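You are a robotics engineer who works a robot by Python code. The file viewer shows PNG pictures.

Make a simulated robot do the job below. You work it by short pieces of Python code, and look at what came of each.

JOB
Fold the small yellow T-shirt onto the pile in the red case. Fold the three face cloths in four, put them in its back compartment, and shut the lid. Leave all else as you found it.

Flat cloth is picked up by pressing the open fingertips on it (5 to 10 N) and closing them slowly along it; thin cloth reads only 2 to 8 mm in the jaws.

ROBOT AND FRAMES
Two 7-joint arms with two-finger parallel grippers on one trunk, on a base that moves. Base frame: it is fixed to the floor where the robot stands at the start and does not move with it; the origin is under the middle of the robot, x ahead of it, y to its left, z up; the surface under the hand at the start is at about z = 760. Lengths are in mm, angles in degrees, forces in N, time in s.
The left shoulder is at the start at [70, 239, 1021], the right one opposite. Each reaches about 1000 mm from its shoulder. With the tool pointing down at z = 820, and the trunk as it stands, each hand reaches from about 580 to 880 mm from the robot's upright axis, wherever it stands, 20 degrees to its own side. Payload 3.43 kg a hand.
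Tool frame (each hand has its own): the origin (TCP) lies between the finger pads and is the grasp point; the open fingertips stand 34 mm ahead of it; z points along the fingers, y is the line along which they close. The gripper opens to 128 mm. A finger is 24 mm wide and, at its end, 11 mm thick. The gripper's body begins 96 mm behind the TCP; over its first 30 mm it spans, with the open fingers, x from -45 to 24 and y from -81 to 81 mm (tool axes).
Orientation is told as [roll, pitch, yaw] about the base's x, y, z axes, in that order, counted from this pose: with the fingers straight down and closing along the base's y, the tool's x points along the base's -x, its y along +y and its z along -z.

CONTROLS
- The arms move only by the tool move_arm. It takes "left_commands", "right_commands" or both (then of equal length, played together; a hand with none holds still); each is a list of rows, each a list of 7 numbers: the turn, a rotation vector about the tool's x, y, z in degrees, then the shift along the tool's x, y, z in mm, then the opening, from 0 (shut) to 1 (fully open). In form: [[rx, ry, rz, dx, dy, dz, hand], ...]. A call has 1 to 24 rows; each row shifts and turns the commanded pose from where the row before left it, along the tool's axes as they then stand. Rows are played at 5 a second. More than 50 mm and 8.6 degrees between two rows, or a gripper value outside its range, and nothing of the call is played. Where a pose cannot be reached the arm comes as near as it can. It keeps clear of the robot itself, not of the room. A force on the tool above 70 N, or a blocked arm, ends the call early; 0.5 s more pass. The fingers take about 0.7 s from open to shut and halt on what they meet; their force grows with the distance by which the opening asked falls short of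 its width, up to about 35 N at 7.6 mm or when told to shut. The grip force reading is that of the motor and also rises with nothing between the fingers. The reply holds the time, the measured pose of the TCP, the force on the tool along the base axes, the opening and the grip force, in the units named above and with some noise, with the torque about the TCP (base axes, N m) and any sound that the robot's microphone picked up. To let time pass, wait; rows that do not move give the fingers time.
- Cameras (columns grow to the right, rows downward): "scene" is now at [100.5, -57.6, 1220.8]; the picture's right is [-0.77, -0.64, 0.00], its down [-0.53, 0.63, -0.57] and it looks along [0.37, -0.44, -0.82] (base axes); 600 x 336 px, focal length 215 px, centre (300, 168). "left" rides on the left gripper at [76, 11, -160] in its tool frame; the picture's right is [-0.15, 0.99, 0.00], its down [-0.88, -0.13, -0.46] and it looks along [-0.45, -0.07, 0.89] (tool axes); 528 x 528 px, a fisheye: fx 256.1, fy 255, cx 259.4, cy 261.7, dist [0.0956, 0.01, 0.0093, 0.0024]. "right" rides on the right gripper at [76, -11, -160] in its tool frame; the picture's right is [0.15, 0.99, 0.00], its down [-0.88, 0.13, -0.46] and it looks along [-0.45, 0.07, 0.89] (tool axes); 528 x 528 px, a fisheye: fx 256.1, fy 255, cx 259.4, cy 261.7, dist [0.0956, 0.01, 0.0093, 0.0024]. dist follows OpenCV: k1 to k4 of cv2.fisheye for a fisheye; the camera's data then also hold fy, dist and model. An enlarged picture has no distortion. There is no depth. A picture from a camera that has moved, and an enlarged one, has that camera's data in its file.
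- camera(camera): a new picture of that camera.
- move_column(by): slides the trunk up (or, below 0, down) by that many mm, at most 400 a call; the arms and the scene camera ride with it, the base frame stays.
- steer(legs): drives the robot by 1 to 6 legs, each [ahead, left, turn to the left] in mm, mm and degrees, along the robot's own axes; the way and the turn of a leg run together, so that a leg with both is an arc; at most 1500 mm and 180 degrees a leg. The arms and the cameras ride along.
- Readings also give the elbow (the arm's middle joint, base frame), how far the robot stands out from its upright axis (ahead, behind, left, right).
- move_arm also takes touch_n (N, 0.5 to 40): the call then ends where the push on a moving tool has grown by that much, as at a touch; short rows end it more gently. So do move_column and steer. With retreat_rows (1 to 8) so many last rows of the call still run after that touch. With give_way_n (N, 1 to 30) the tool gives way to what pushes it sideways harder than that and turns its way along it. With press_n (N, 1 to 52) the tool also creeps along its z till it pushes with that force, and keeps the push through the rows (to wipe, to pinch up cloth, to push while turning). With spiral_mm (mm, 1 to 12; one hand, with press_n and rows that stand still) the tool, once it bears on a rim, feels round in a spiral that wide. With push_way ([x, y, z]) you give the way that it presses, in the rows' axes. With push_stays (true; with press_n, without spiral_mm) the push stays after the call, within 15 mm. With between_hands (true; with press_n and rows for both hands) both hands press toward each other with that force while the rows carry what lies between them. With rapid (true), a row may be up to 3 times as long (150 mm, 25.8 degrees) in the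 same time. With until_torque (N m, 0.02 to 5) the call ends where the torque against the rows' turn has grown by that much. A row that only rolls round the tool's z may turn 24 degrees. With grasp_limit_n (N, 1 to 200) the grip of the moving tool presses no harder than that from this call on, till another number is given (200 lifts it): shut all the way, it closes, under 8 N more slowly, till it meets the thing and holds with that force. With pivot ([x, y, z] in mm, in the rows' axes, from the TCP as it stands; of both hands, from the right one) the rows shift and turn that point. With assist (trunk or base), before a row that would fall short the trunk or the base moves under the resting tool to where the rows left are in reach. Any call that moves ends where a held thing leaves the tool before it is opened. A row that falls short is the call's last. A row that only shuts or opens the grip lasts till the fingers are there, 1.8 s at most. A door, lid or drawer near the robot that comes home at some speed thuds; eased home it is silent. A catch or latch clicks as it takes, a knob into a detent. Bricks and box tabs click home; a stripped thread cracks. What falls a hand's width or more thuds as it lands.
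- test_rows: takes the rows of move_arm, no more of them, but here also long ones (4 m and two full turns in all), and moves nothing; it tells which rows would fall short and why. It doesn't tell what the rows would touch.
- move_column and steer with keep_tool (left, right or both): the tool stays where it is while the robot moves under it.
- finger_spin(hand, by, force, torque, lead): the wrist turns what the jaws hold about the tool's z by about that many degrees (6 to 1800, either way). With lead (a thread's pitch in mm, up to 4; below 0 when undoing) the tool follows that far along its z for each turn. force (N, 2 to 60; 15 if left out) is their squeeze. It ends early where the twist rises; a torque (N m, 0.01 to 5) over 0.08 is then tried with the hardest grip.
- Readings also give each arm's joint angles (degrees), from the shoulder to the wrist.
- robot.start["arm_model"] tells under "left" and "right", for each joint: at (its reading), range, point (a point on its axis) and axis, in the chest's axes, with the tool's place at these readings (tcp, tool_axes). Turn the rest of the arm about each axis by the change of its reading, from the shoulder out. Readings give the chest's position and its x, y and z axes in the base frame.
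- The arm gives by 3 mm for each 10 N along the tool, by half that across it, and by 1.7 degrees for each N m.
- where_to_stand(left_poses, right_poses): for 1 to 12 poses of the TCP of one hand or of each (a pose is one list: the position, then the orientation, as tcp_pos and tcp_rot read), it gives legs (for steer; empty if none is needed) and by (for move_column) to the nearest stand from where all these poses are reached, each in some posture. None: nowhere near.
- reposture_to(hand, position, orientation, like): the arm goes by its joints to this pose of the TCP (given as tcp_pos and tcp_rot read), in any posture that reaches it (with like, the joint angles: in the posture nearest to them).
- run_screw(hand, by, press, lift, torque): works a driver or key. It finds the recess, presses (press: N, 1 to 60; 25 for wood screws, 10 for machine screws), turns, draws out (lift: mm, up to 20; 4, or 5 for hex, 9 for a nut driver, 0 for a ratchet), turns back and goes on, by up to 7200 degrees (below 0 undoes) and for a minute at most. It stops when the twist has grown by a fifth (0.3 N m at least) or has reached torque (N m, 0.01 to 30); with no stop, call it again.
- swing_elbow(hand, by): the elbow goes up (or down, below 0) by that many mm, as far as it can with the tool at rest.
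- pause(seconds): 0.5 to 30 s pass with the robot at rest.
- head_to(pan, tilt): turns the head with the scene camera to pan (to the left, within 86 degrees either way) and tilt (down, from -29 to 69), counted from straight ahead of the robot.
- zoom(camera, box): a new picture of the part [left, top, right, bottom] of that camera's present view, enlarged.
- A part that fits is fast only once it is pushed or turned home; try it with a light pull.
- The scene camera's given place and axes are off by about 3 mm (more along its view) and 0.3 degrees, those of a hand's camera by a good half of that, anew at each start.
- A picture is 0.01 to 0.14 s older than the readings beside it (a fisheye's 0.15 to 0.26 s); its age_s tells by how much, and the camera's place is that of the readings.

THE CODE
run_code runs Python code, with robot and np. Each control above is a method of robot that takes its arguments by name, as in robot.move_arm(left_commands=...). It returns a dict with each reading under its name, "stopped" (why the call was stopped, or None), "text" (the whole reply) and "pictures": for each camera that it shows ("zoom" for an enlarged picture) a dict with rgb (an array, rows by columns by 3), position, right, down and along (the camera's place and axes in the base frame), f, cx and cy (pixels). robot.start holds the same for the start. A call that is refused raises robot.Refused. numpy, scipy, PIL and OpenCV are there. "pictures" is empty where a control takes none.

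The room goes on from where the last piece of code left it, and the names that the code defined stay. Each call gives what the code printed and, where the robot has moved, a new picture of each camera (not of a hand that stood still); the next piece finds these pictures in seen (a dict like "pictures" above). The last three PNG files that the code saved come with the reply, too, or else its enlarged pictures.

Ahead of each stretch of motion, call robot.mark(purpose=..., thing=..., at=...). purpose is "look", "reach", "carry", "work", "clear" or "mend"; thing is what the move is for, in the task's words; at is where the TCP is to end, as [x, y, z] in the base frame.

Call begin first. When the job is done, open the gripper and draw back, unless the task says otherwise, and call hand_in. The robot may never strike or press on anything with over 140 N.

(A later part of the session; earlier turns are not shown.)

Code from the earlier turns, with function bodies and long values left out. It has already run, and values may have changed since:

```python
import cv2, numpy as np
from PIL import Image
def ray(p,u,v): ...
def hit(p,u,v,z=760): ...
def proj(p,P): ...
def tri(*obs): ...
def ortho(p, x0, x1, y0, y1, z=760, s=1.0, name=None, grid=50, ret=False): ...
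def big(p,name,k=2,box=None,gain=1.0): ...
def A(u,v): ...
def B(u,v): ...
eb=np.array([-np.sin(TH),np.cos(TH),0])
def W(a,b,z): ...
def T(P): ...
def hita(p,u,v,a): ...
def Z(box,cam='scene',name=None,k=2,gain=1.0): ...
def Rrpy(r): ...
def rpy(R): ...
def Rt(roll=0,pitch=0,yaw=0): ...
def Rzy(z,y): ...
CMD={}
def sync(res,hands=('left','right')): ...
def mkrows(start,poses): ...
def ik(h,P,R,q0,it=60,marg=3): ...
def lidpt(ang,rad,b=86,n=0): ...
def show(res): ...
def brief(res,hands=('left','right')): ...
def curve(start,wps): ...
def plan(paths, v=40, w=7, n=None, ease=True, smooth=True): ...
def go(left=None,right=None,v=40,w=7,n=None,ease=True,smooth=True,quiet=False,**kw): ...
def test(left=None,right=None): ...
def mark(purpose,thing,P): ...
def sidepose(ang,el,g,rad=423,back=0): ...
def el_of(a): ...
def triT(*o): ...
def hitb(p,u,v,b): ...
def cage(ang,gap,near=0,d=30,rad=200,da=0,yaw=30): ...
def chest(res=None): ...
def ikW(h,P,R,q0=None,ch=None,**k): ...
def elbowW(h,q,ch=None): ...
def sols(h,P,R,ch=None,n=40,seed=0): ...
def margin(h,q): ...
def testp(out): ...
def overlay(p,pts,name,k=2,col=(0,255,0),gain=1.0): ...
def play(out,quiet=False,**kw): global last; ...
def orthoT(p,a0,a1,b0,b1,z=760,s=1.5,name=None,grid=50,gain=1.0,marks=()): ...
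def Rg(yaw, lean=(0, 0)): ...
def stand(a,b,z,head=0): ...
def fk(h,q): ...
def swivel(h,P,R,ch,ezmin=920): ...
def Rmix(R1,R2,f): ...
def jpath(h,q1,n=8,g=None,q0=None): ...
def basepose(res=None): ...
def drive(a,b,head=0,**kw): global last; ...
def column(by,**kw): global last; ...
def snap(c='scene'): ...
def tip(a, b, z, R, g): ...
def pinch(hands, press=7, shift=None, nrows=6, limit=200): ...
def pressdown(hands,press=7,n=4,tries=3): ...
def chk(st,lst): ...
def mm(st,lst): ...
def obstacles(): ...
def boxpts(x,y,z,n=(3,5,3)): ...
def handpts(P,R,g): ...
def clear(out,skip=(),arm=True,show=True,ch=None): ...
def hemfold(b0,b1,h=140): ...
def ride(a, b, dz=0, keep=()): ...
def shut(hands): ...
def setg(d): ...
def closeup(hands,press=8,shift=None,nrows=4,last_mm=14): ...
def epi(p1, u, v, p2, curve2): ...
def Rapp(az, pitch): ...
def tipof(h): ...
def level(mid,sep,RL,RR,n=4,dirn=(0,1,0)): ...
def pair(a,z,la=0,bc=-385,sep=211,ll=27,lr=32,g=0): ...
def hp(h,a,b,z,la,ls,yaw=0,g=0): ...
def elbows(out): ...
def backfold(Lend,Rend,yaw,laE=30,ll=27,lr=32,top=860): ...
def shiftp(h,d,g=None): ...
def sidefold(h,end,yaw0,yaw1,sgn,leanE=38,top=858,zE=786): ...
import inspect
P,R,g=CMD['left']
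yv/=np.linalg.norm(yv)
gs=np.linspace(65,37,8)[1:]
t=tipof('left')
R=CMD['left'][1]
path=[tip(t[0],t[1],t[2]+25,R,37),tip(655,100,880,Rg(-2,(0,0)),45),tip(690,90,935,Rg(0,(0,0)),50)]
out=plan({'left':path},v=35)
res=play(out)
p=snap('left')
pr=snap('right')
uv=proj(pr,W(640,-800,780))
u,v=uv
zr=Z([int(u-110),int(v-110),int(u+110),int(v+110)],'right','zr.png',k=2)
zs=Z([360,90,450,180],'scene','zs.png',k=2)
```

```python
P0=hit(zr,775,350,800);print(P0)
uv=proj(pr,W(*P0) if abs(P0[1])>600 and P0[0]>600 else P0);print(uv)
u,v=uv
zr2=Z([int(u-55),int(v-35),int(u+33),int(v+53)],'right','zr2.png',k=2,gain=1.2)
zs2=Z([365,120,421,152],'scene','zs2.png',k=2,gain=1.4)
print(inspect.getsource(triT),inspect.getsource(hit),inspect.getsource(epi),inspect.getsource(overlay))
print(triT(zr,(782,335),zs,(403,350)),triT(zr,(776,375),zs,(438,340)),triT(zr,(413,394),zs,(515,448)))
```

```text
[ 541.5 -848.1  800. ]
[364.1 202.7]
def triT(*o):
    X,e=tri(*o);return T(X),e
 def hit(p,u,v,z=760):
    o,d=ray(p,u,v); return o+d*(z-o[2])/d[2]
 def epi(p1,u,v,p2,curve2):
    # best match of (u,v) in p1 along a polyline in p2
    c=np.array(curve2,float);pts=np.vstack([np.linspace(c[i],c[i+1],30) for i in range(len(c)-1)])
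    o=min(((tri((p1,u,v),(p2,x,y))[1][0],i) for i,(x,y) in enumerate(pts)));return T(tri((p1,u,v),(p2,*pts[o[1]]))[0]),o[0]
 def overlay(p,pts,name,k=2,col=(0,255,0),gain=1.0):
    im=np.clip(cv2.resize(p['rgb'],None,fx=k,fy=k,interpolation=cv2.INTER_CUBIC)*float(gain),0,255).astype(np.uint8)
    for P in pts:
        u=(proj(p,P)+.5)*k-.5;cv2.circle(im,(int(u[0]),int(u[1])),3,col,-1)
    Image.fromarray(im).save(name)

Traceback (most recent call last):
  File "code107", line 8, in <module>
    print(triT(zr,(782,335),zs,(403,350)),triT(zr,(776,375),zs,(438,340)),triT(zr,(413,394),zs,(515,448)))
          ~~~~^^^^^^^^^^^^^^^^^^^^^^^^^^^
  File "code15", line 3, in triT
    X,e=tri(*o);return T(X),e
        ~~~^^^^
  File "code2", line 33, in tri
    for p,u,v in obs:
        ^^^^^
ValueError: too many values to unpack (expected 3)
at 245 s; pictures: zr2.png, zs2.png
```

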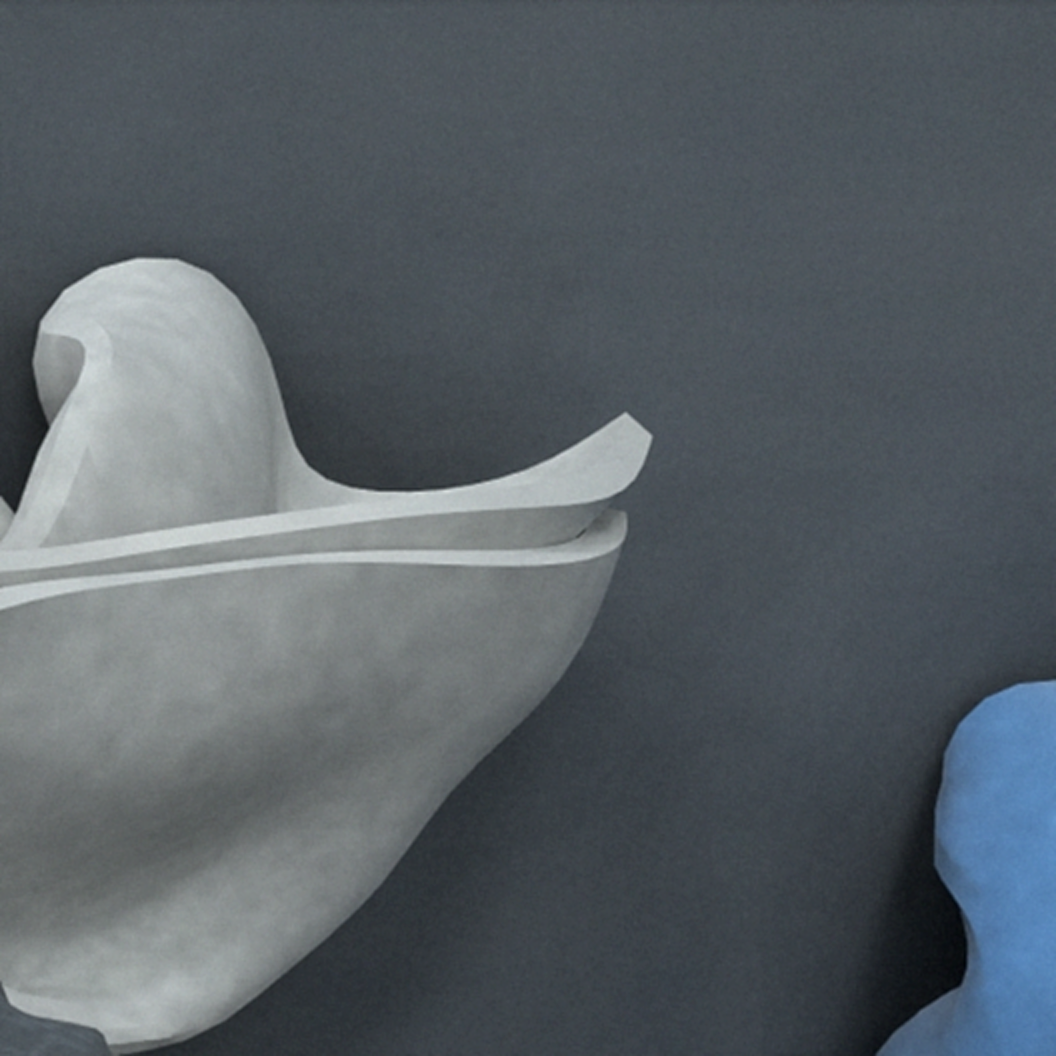

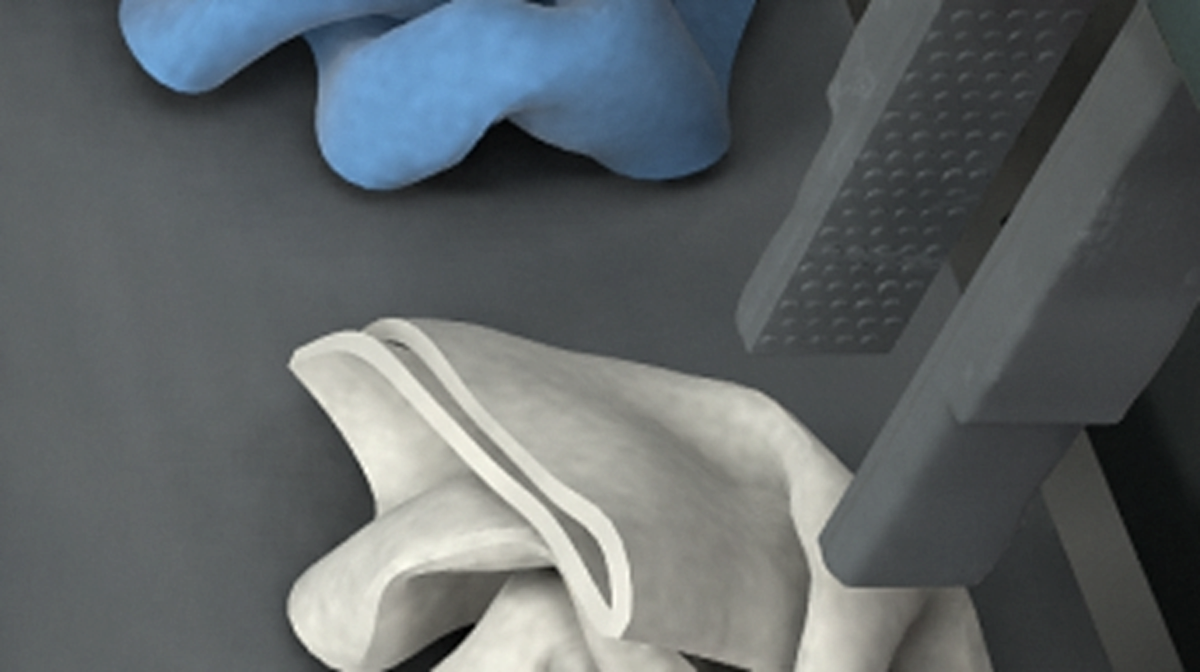

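```python
print('c1',triT((zr2,638,426),(zs2,294,360)))
print('c2',epi(zr2,617,514,zs2,[(360,333),(385,322),(410,325)]))
print('fold',triT((zr,413,394),(zs2,615,632)))
e1=[(294,360),(315,345),(350,340),(380,355),(430,410),(490,475),(545,520),(580,580),(612,628)]
e2=[(362,332),(390,322),(415,335),(470,410),(540,480),(600,520),(622,580),(620,625)]
for u,v in ((630,470),(590,495),(500,500),(400,505),(300,522),(150,545),(20,560)): print('e1',epi(zr2,u,v,zs2,e1))
for u,v in ((620,535),(560,556),(450,556),(300,556),(150,575),(20,595)): print('e2',epi(zr2,u,v,zs2,e2))
s1=[(294,362),(330,400),(360,445),(375,490),(378,512)]
for u,v in ((600,432),(540,466),(470,486),(390,492),(320,478)): print('s1',epi(zr2,u,v,zs2,s1))
s2=[(410,322),(480,328),(570,355),(680,372),(760,392),(800,425)]
for u,v in ((605,590),(560,680),(450,790),(380,890),(250,1005)): print('s2',epi(zr2,u,v,zs2,s2))
print(triT((zr,275,740),(zs,766,530)), triT((zr,494,298),(zs,434,482)))
```

```text
c1 (array([ 707.9, -722.4,  782.2]), [1.0, 1.0])
c2 (array([ 702.8, -730.4,  795.4]), 1.1)
fold (array([ 599.4, -743.9,  826.9]), [1.0, 1.0])
e1 (array([ 708.2, -726.2,  784.8]), 0.0)
e1 (array([ 699.4, -727.7,  796.1]), 0.0)
e1 (array([ 684.5, -727.5,  807.8]), 0.1)
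e1 (array([ 672.1, -728.9,  812.2]), 0.0)
e1 (array([ 661.2, -731.7,  814.6]), 0.1)
e1 (array([ 644.8, -735.6,  818.4]), 0.1)
e1 (array([ 629.8, -737.7,  825.4]), 0.0)
e2 (array([ 705.8, -732.9,  792.1]), 0.6)
e2 (array([ 693.5, -732.7,  806.8]), 0.0)
e2 (array([ 677.8, -732.7,  815.6]), 0.0)
e2 (array([ 659.9, -733.8,  821.3]), 0.1)
e2 (array([ 643.4, -737. ,  826.1]), 0.1)
e2 (array([ 629.2, -739.7,  831.4]), 0.0)
s1 (array([ 703.4, -722.5,  784.4]), 0.1)
s1 (array([ 699.4, -728. ,  780.6]), 0.1)
s1 (array([ 692.9, -732.1,  778.1]), 0.0)
s1 (array([ 684.3, -734.6,  776.1]), 0.0)
s1 (array([ 674.8, -733.9,  777.8]), 0.0)
s2 (array([ 702.5, -738.6,  799.1]), 1.5)
s2 (array([ 703. , -749.2,  796.5]), 0.0)
s2 (array([ 692. , -762.6,  802.2]), 0.1)
s2 (array([ 687.6, -775.9,  802.4]), 0.0)
s2 (array([ 672.3, -788.5,  813.2]), 0.1)
(array([ 581.3, -886. ,  780.8]), [1.8, 1.8]) (array([ 625.8, -727.1,  767. ]), [1.0, 1.0])
at 245 s; pictures: none, as the robot has not moved
```

```python
RW=Rg(-150)
Rp=[tip(650,-742,885,Rg(-125),46),tip(690,-739,850,RW,52)]
Lp=[tip(610,-60,975,Rg(40,(0,-30)),45),tip(510,-260,945,Rg(90,(0,-72)),50)]
out=plan({'left':Lp,'right':Rp},v=42,w=8)
print(len(out['left']),clear(out),testp(out))
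chk(basepose()[:2]+(1258,) if isinstance(basepose(),tuple) else (basepose()[0],basepose()[1],1258),[('right',tip(693,-740,766,RW,52))])
P,R,g=tip(693,-740,768,RW,52)
pts=[P+R@np.array([x,y,34]) for x in(-12,0,12) for y in(-37,-26,26,37)]
overlay(zr,pts,'o.png',k=1)
```

```text
clearances {('left', 'lid'): (39, 0), ('right', 'shelf'): (-2, 13)}
16 -2 every row is in reach
(np.float64(-49.41039963647532), np.float64(-387.6326900659486), 1258)  | m46 q7=-9 q4=50
at 245 s; pictures: scene, o.png
```

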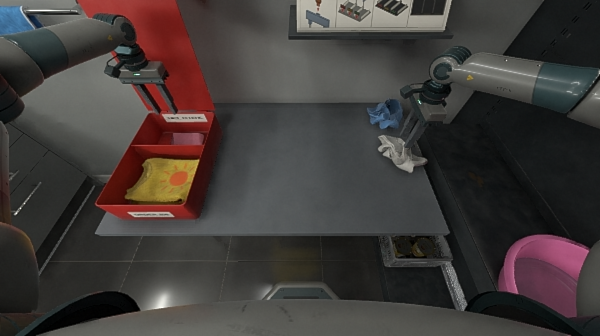

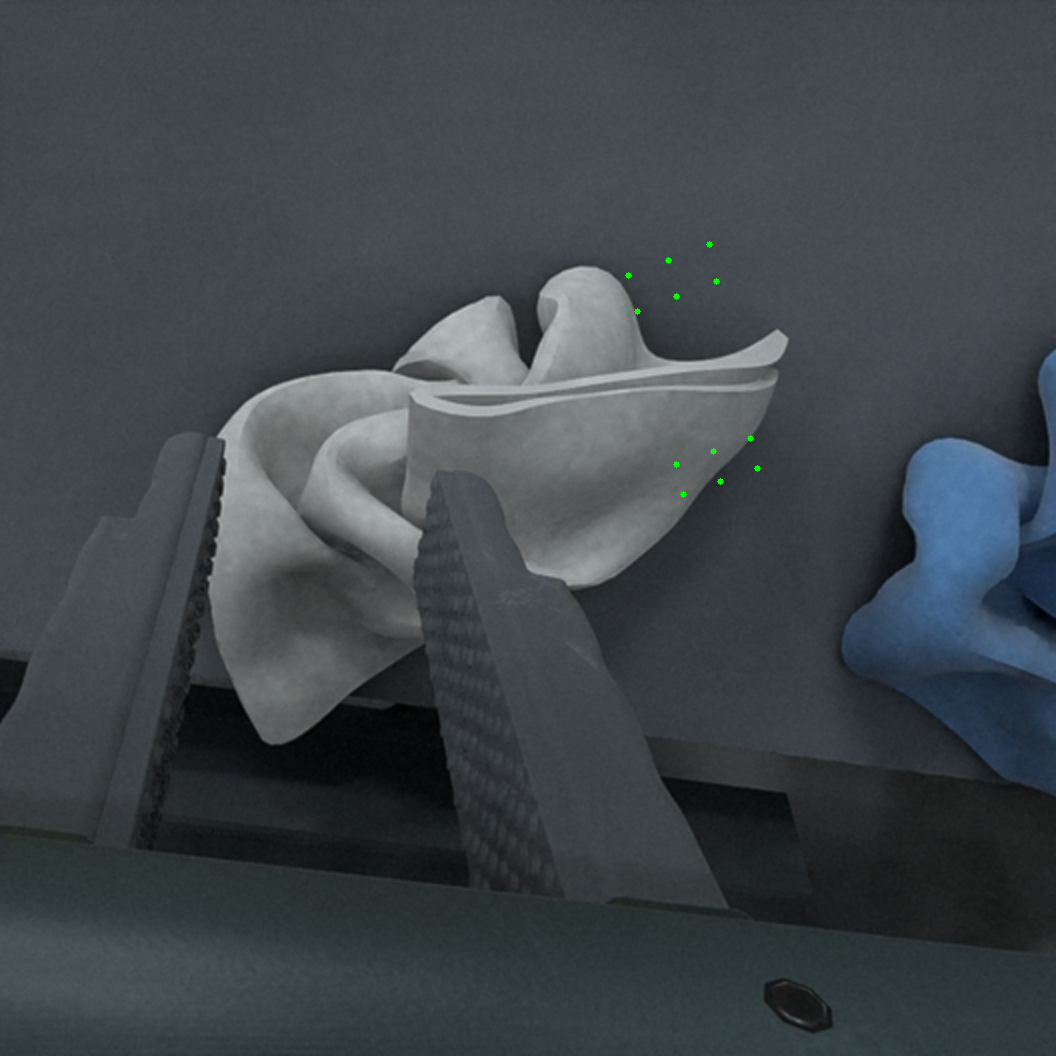

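```python
RW=Rg(-150,(10,5))
Rp=[tip(650,-745,880,Rg(-125,(6,3)),48),tip(685,-748,838,RW,58)]
Lp=[tip(610,-60,975,Rg(40,(0,-30)),45),tip(510,-260,945,Rg(90,(0,-72)),50)]
out=plan({'left':Lp,'right':Rp},v=42,w=8)
c=clear(out);t=testp(out);print(len(out['left']),c,t)
if c>25 and 'every row' in t:
    mark('reach','white face cloth',Rp[-1][0])
    res=play(out)
    pr3=snap('right');u,v=proj(pr3,W(690,-745,790))
    zr3=Z([int(u-75),int(v-75),int(u+75),int(v+75)],'right',None,k=2,gain=1.2)
    P,R,g=tip(695,-743,790,RW,58)
    overlay(zr3,[P+R@np.array([x,y,34]) for x in(-12,0,12) for y in(-40,-29,29,40)],'o.png',k=1)
```

```text
clearances {('left', 'lid'): (39, 0)}
16 39 every row is in reach
t=249.6 stopped=None
 left T=[ 510.4 -226.4  953.5] rpyT=[ 0.7 71.7 90.9] F=[-2.5  0.5  5.1] w=49.0 gf=0.0 q=[66, 58, -92, 98, -22, 43, -100] el=[259.0, 193.0, 1153.0]
 right T=[ 680.1 -750.3  871.1] rpyT=[   0.6   11.2 -149.5] F=[0.1 0.  0.6] w=57.8 gf=0.1 q=[79, 45, -95, 75, -96, 64, 1] el=[338.0, -910.0, 1191.0]
  * left joints allow a turn about the tool's z of: [100.0, -310.0]
  * right joints allow a turn about the tool's z of: [170.0, -170.0]
at 250 s; pictures: scene, right, left, o.png
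```

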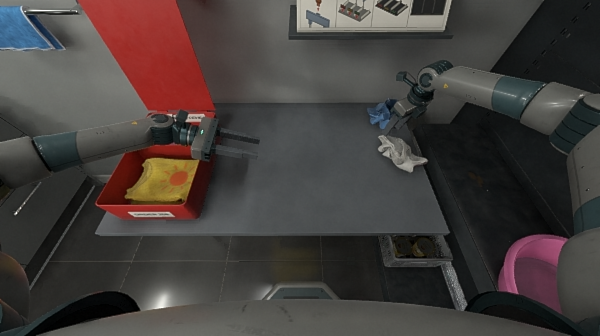

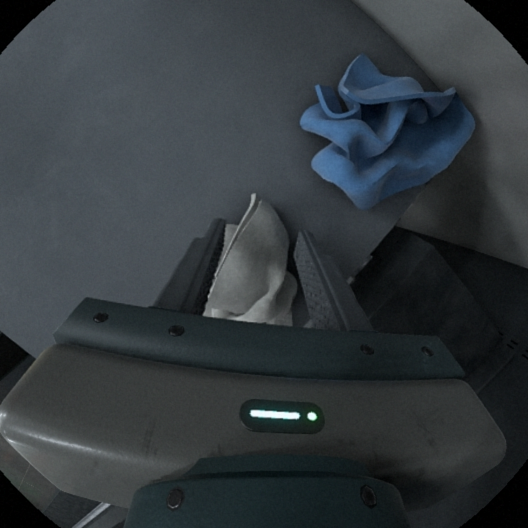

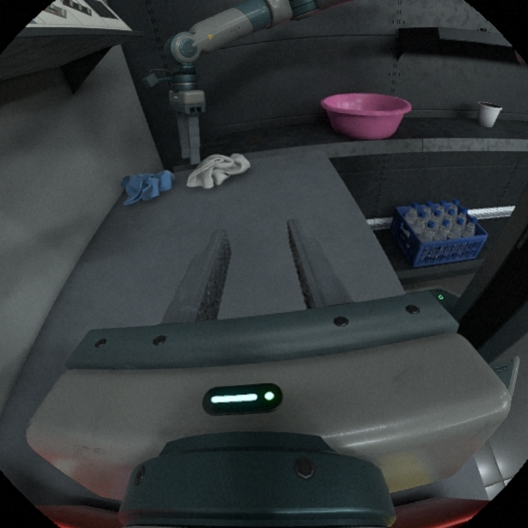

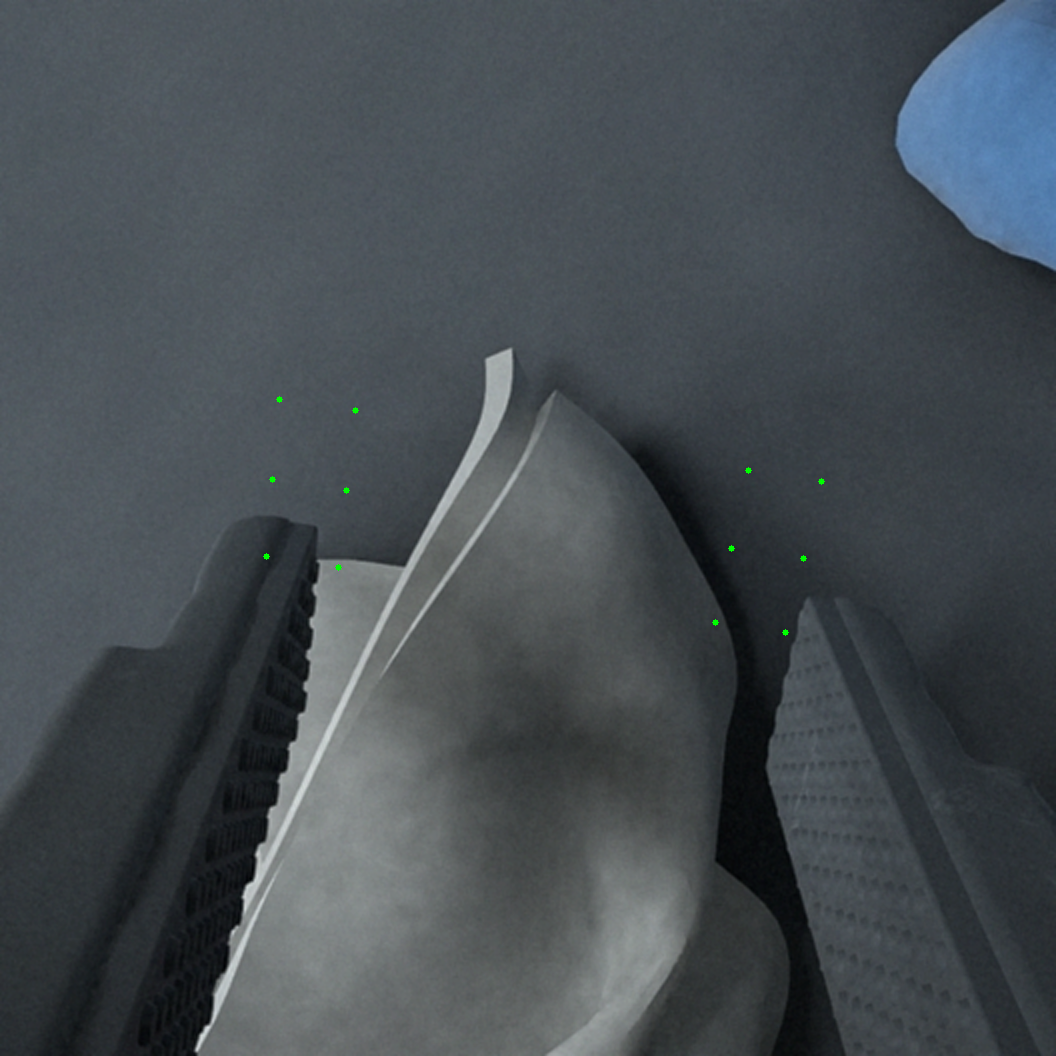

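```python
u,v=proj(pr3,W(860,-810,790))
zb_r=Z([int(u-100),int(v-100),int(u+100),int(v+100)],'right','zb_r.png',k=2,gain=1.5)
zb_s=Z([362,95,422,129],'scene','zb_s.png',k=2,gain=1.6)
pl=snap('left');u,v=proj(pl,W(860,-810,790))
zb_l=Z([int(u-44),int(v-44),int(u+44),int(v+44)],'left','zb_l.png',k=2,gain=1.6)
G=tip(696,-742,768,RW,56)
mark('reach','white face cloth',G[0])
res=go(right=[G],v=25,quiet=True)
res=go(right=[(G[0],RW,14/128)],n=3,quiet=True)
res=shut(['right']);brief(res)
```

```text
{'right': (6.9, 15.1)}
t=262.5 stopped=None
 left T=[ 510.3 -226.2  953.4] rpyT=[ 0.7 71.8 90.9] F=[-2.2  0.5  5.1] w=49.0 gf=0.1 q=[66, 58, -92, 98, -23, 43, -100] el=[259.0, 193.0, 1153.0]
 right T=[ 690.9 -744.5  801.3] rpyT=[   0.7   11.3 -150. ] F=[0.4 0.4 0.5] w=6.9 gf=15.1 q=[73, 40, -95, 67, -97, 59, -2] el=[350.0, -883.0, 1153.0]
  * left_mean force: [-2.14, 0.94, 5.01]
  * right_mean force: [0.35, 0.04, 0.66]
  * right joints allow a turn about the tool's z of: [170.0, -160.0]
at 263 s; pictures: scene, right, zb_r.png, zb_s.png, zb_l.png
```

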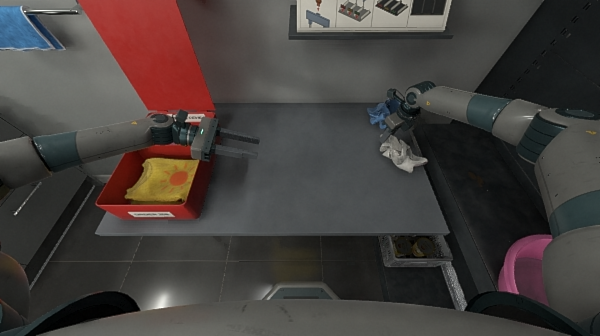

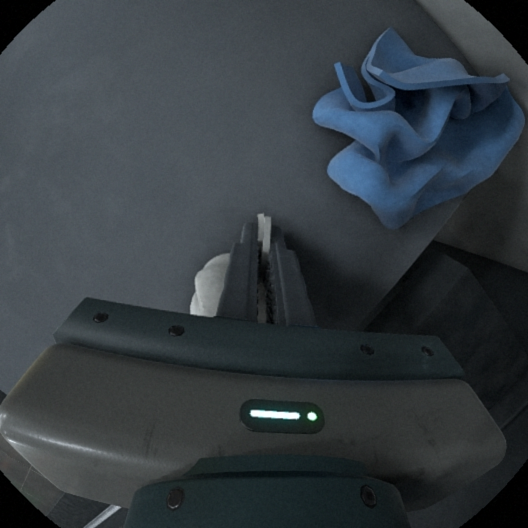

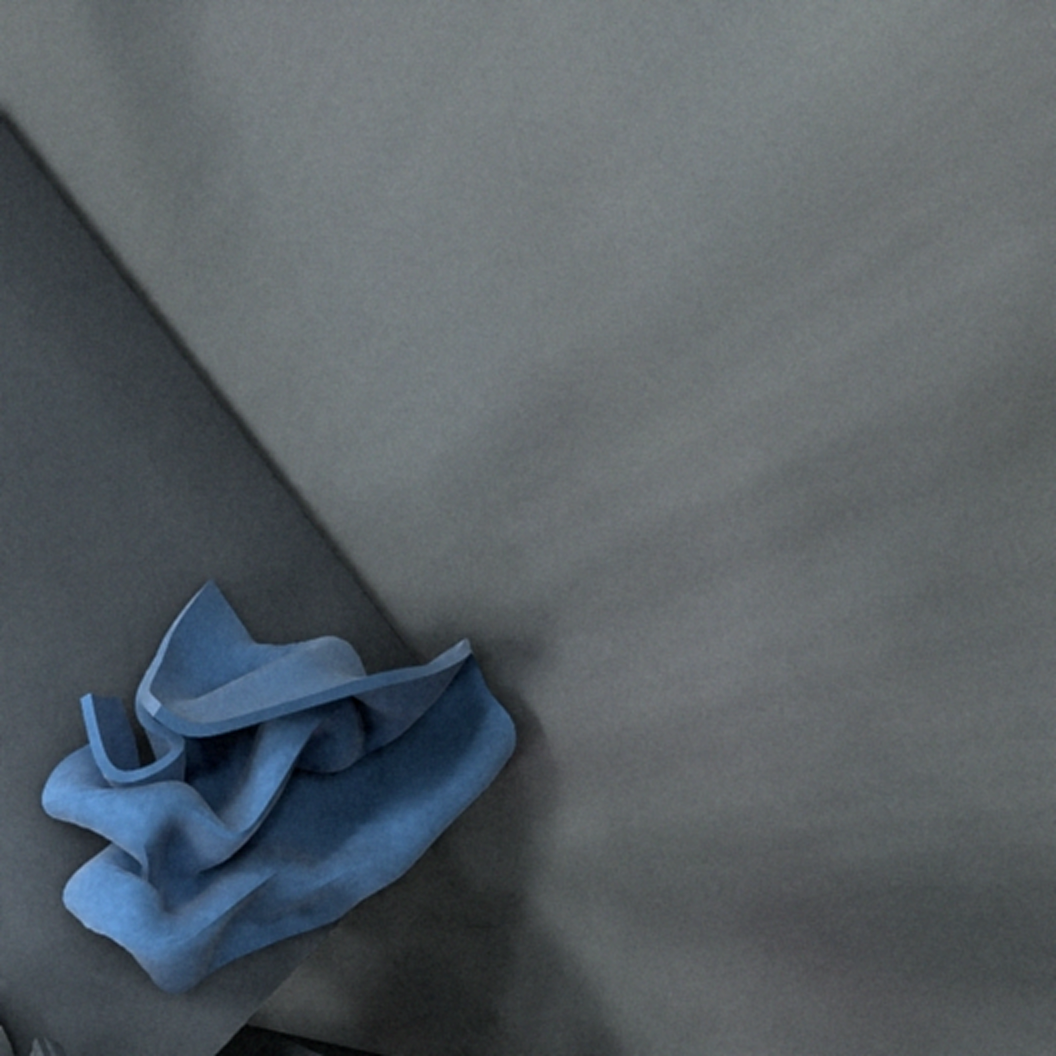

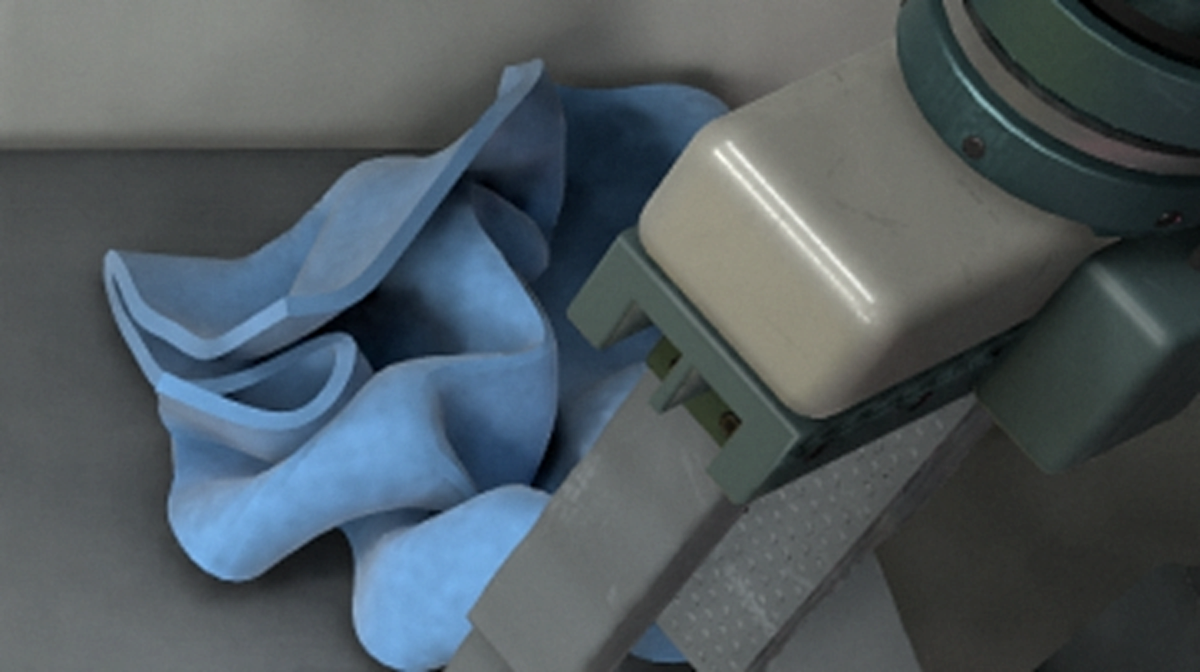

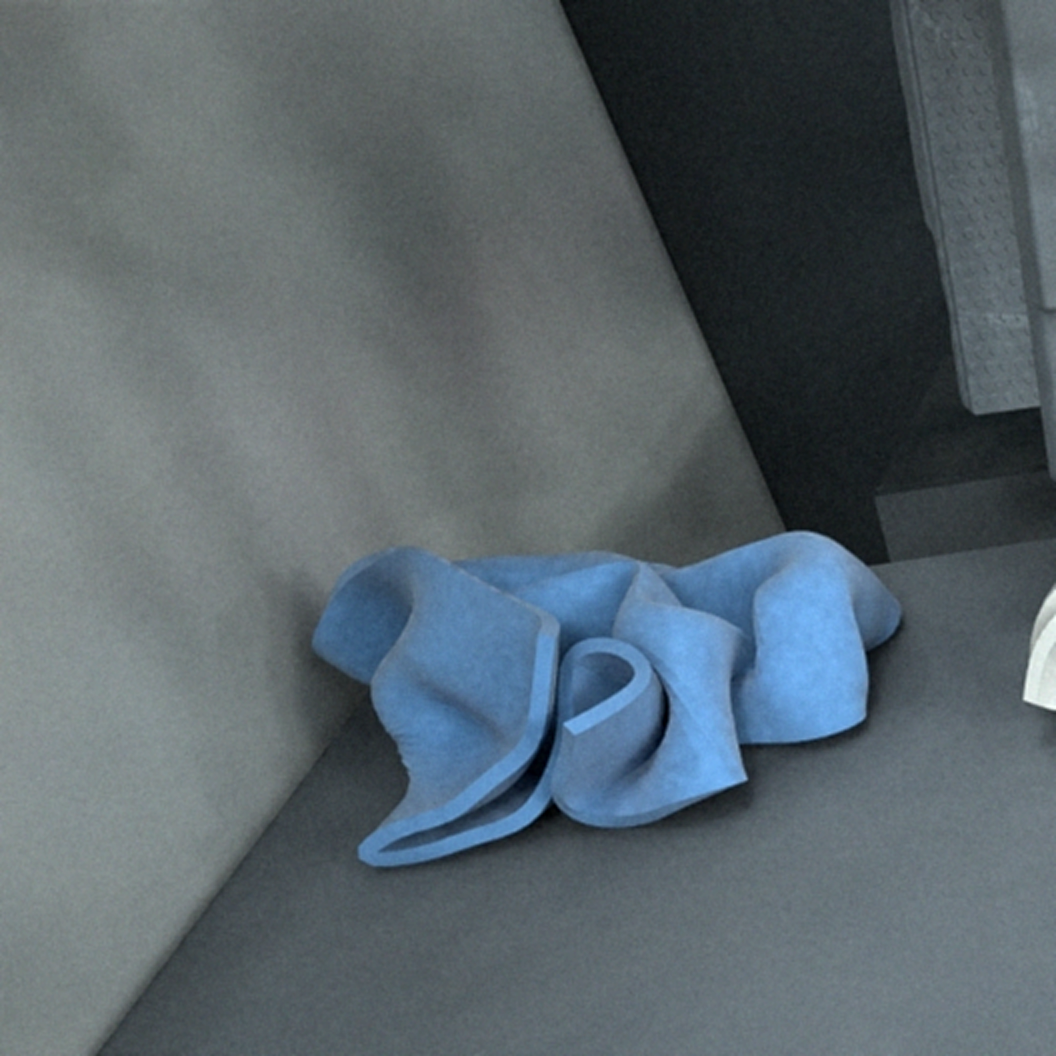

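```python
path=[tip(675,-738,830,Rg(-145,(8,4)),0),tip(600,-670,980,Rg(-120,(3,6)),0),tip(510,-472,1135,Rg(-90,(0,10)),0)]
out=plan({'right':path},v=38,w=7)
c=clear(out);t=testp(out);print(len(out['right']),c,t)
if c>25 and 'every row' in t:
    mark('carry','white face cloth',path[-1][0])
    res=play(out,grasp_limit_n=200)
    last=robot.pause(seconds=1.0);brief(last)
    s=snap('scene');u,v=proj(s,W(510,-480,1000))
    zs=Z([int(u-107),int(v-60),int(u+107),int(v+60)],'scene','zs.png',k=2,gain=1.3)
    pl=snap('left');u,v=proj(pl,W(510,-480,1000))
    zl=Z([int(u-130),max(0,int(v-130)),int(u+130),max(0,int(v-130))+260],'left','zl.png',k=2,gain=1.2)
```

```text
clearances {('right', 'shelf'): (35, 3)}
15 35 every row is in reach
t=266.8 stopped=None
 right T=[ 510.1 -478.2 1168.5] rpyT=[ -0.1  10.  -90. ] F=[ 0.4 -0.1 -0.3] w=6.4 gf=14.1 q=[102, 32, -84, 106, -74, 90, -15] el=[390.0, -832.0, 1341.0]
  * right joints allow a turn about the tool's z of: [220.0, -160.0]
t=267.9 stopped=None
 left T=[ 510.4 -225.7  953.4] rpyT=[ 0.7 71.8 90.9] F=[-2.8  0.   4.9] w=49.0 gf=0.1 q=[66, 58, -92, 98, -23, 43, -100] el=[259.0, 193.0, 1152.0]
 right T=[ 510.1 -478.3 1168.4] rpyT=[ -0.    9.9 -90. ] F=[ 0.3 -0.  -0.4] w=6.4 gf=13.7 q=[102, 32, -84, 106, -74, 90, -15] el=[390.0, -832.0, 1341.0]
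  * left_mean force: [-2.27, 0.81, 4.9]
  * right_mean force: [0.18, -0.14, -0.22]
at 270 s; pictures: scene, right, zs.png, zl.png
```

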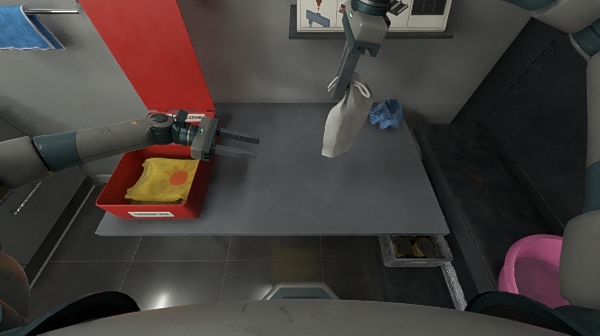

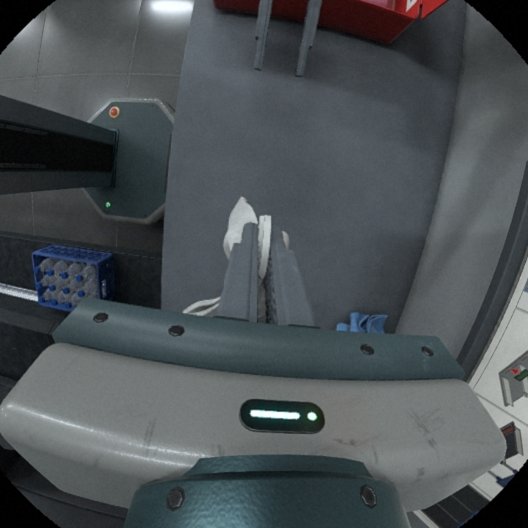

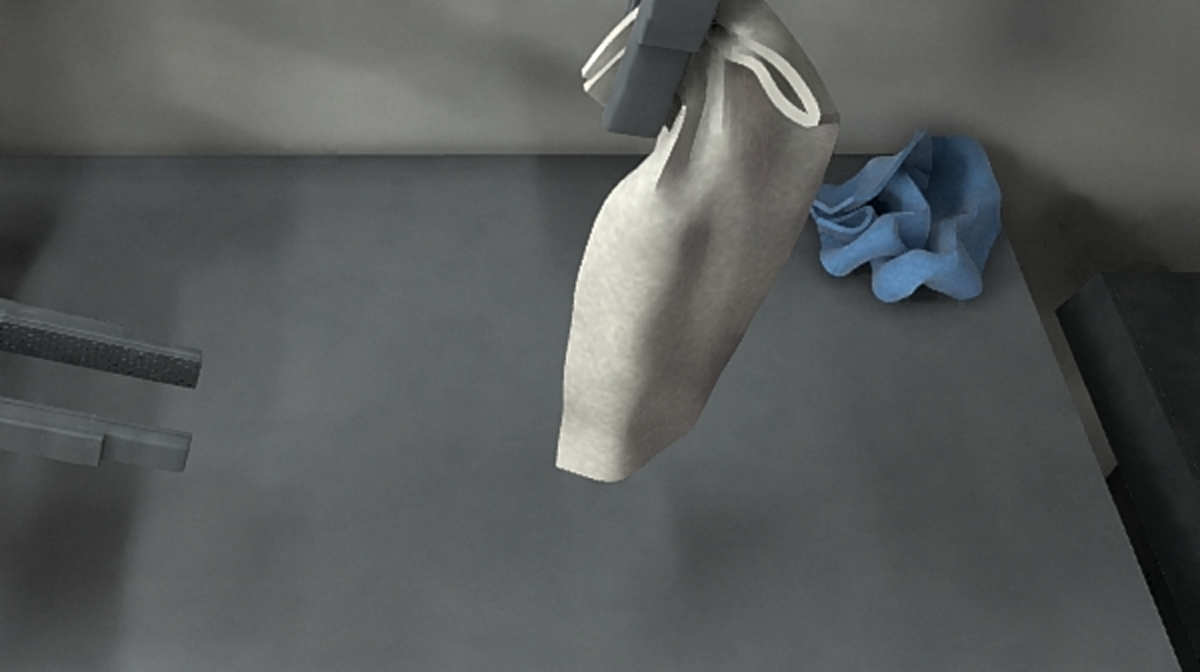

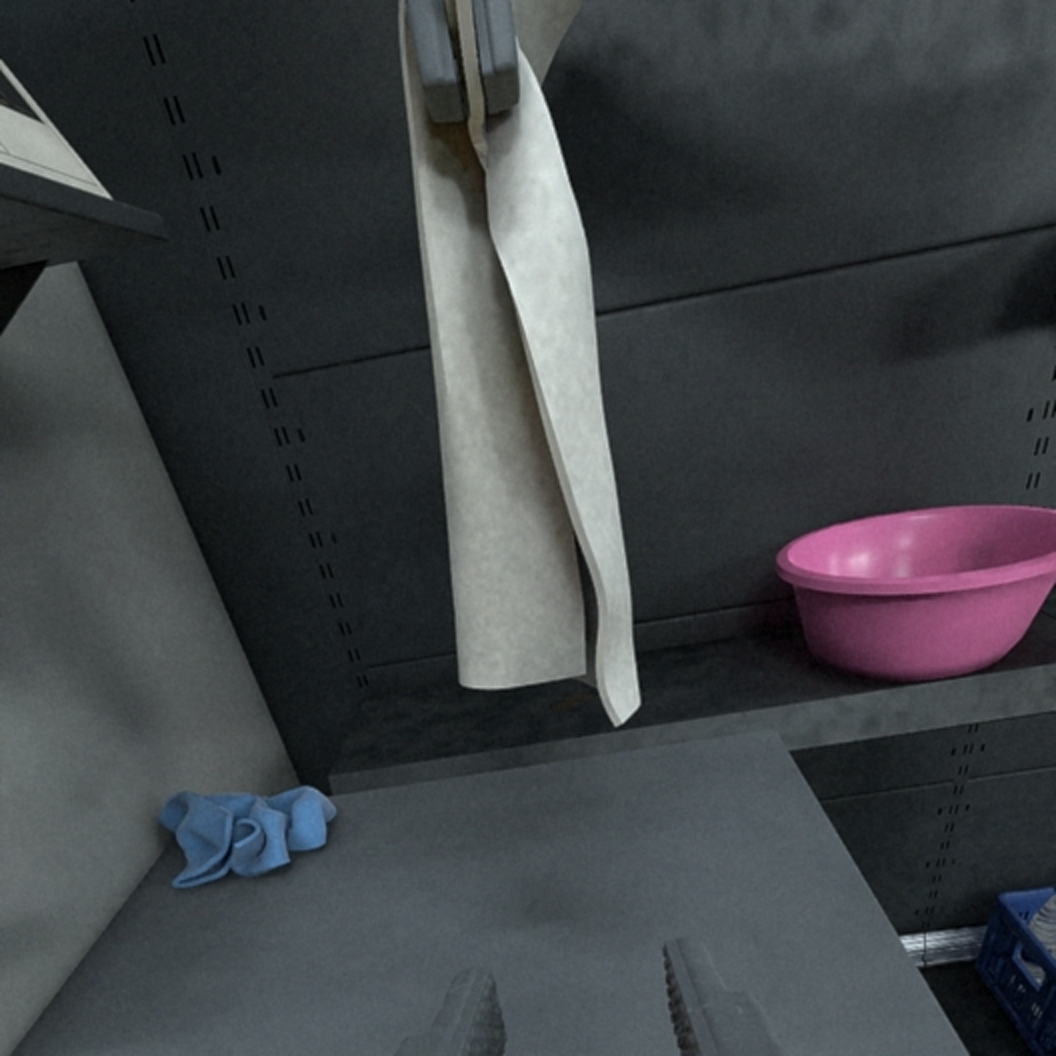

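```python
def zc(cam,P,half,name,gain=1.2,p=None):
    p=p or snap(cam);u,v=proj(p,W(*P));H,Wd=p['rgb'].shape[:2]
    hv=half*H/Wd
    u=min(max(u,half),Wd-half);v=min(max(v,hv),H-hv)
    return Z([int(u-half),int(v-hv),int(u-half)+int(2*half),int(v-hv)+int(2*hv)],cam,name,k=2,gain=gain)
zl1=zc('left',(500,-490,1110),50,'zl1.png',1.4,pl)
zl2=zc('left',(490,-480,920),50,'zl2.png',1.4,pl)
zr1=zc('right',(490,-480,920),70,'zr1.png',1.2)
print(triT((zl,622,725),(zs,557,466)))
```

```text
(array([ 480.9, -461. ,  936.9]), [3.5, 3.5])
at 271 s; pictures: zl1.png, zl2.png, zr1.png
```

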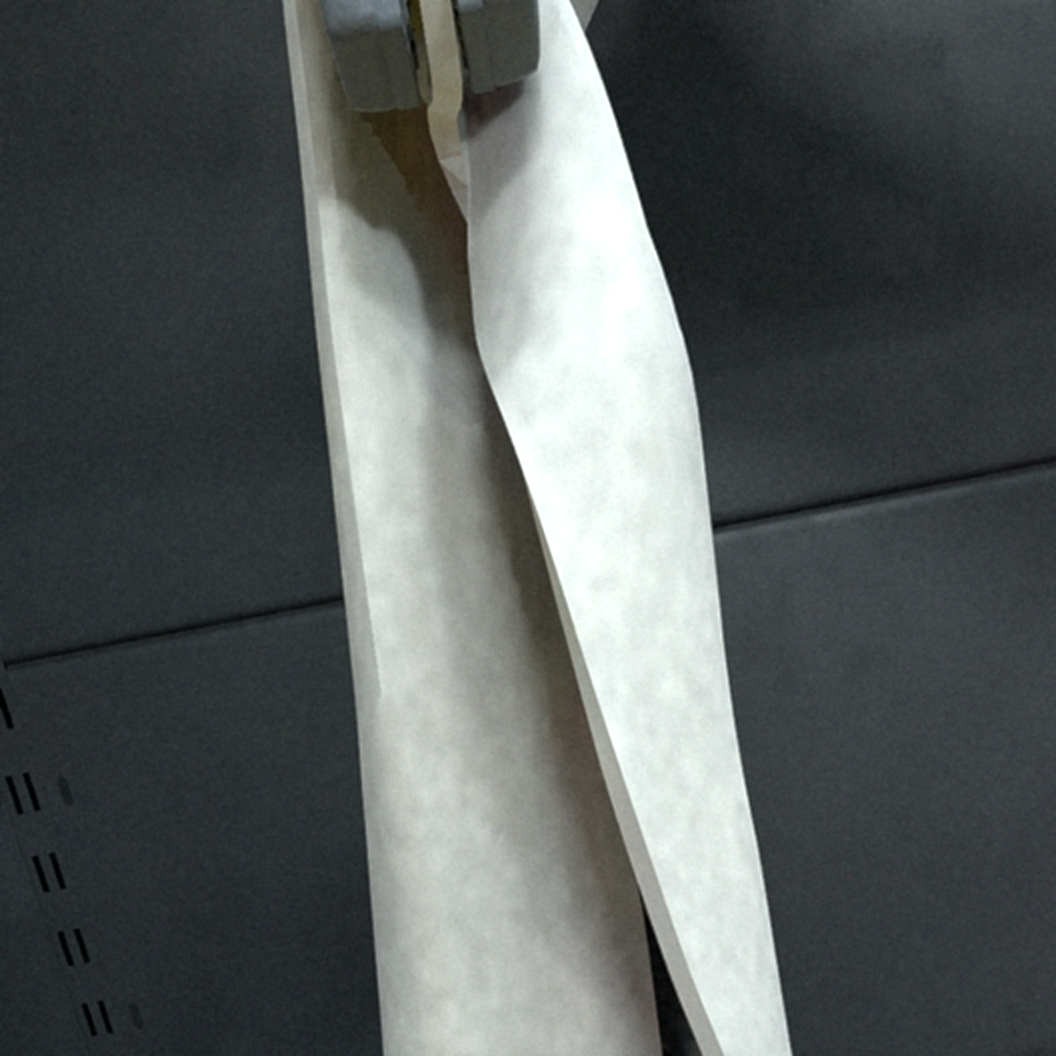

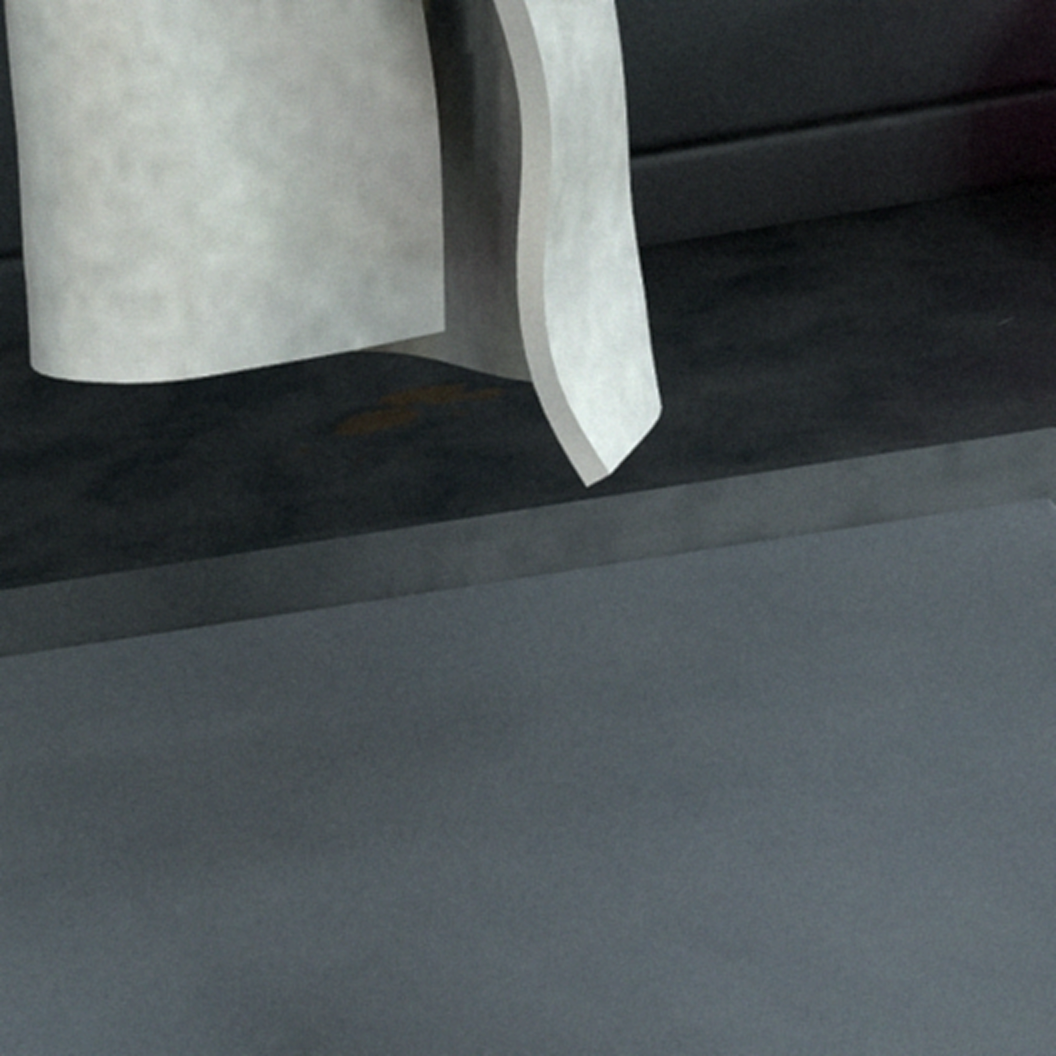

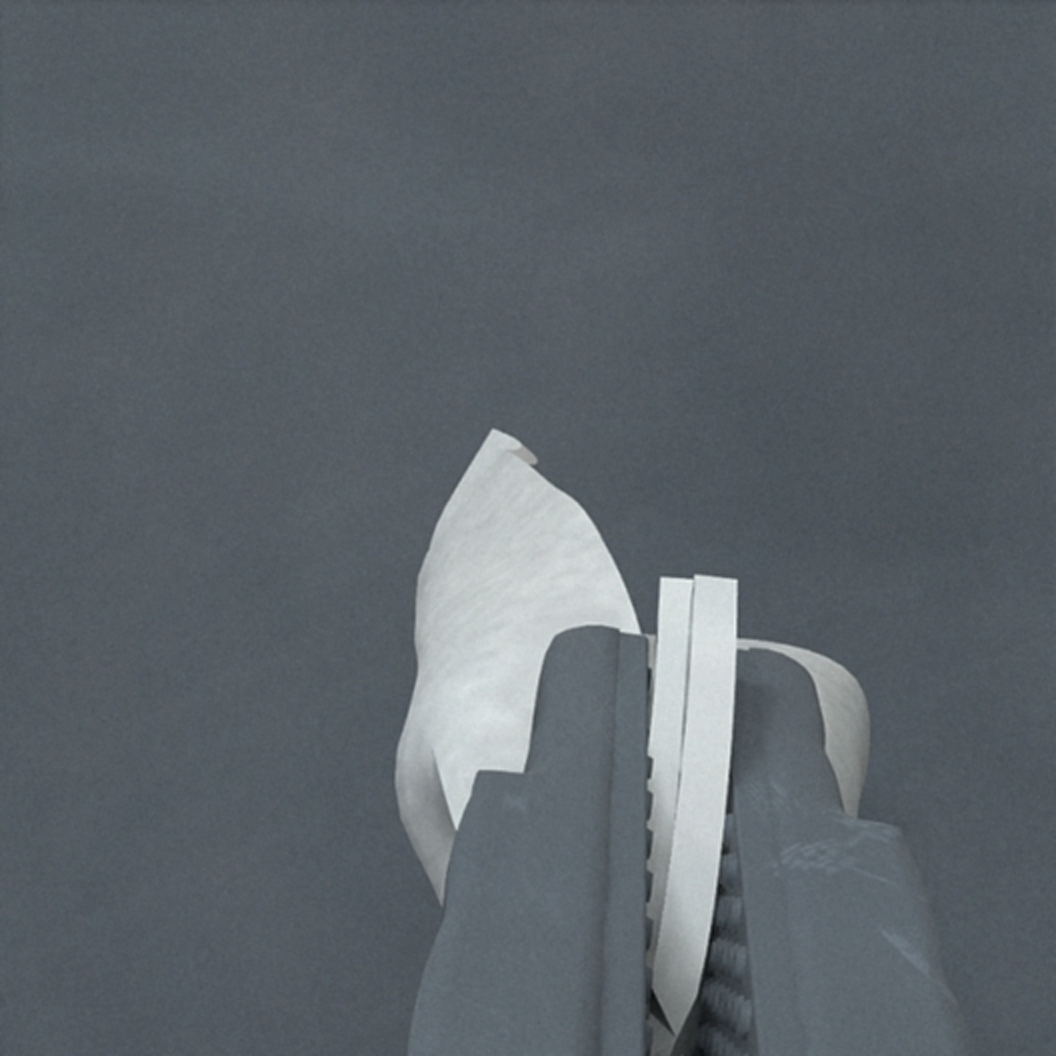

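```python
zs1=zc('scene',(485,-480,950),40,'zs1.png',1.3)
zl2=zc('left',(490,-480,930),50,'zl2.png',1.4)
zr1=zc('right',(490,-480,920),70,'zr1.png',1.2)
```

```text
at 271 s; pictures: zs1.png, zl2.png, zr1.png
```

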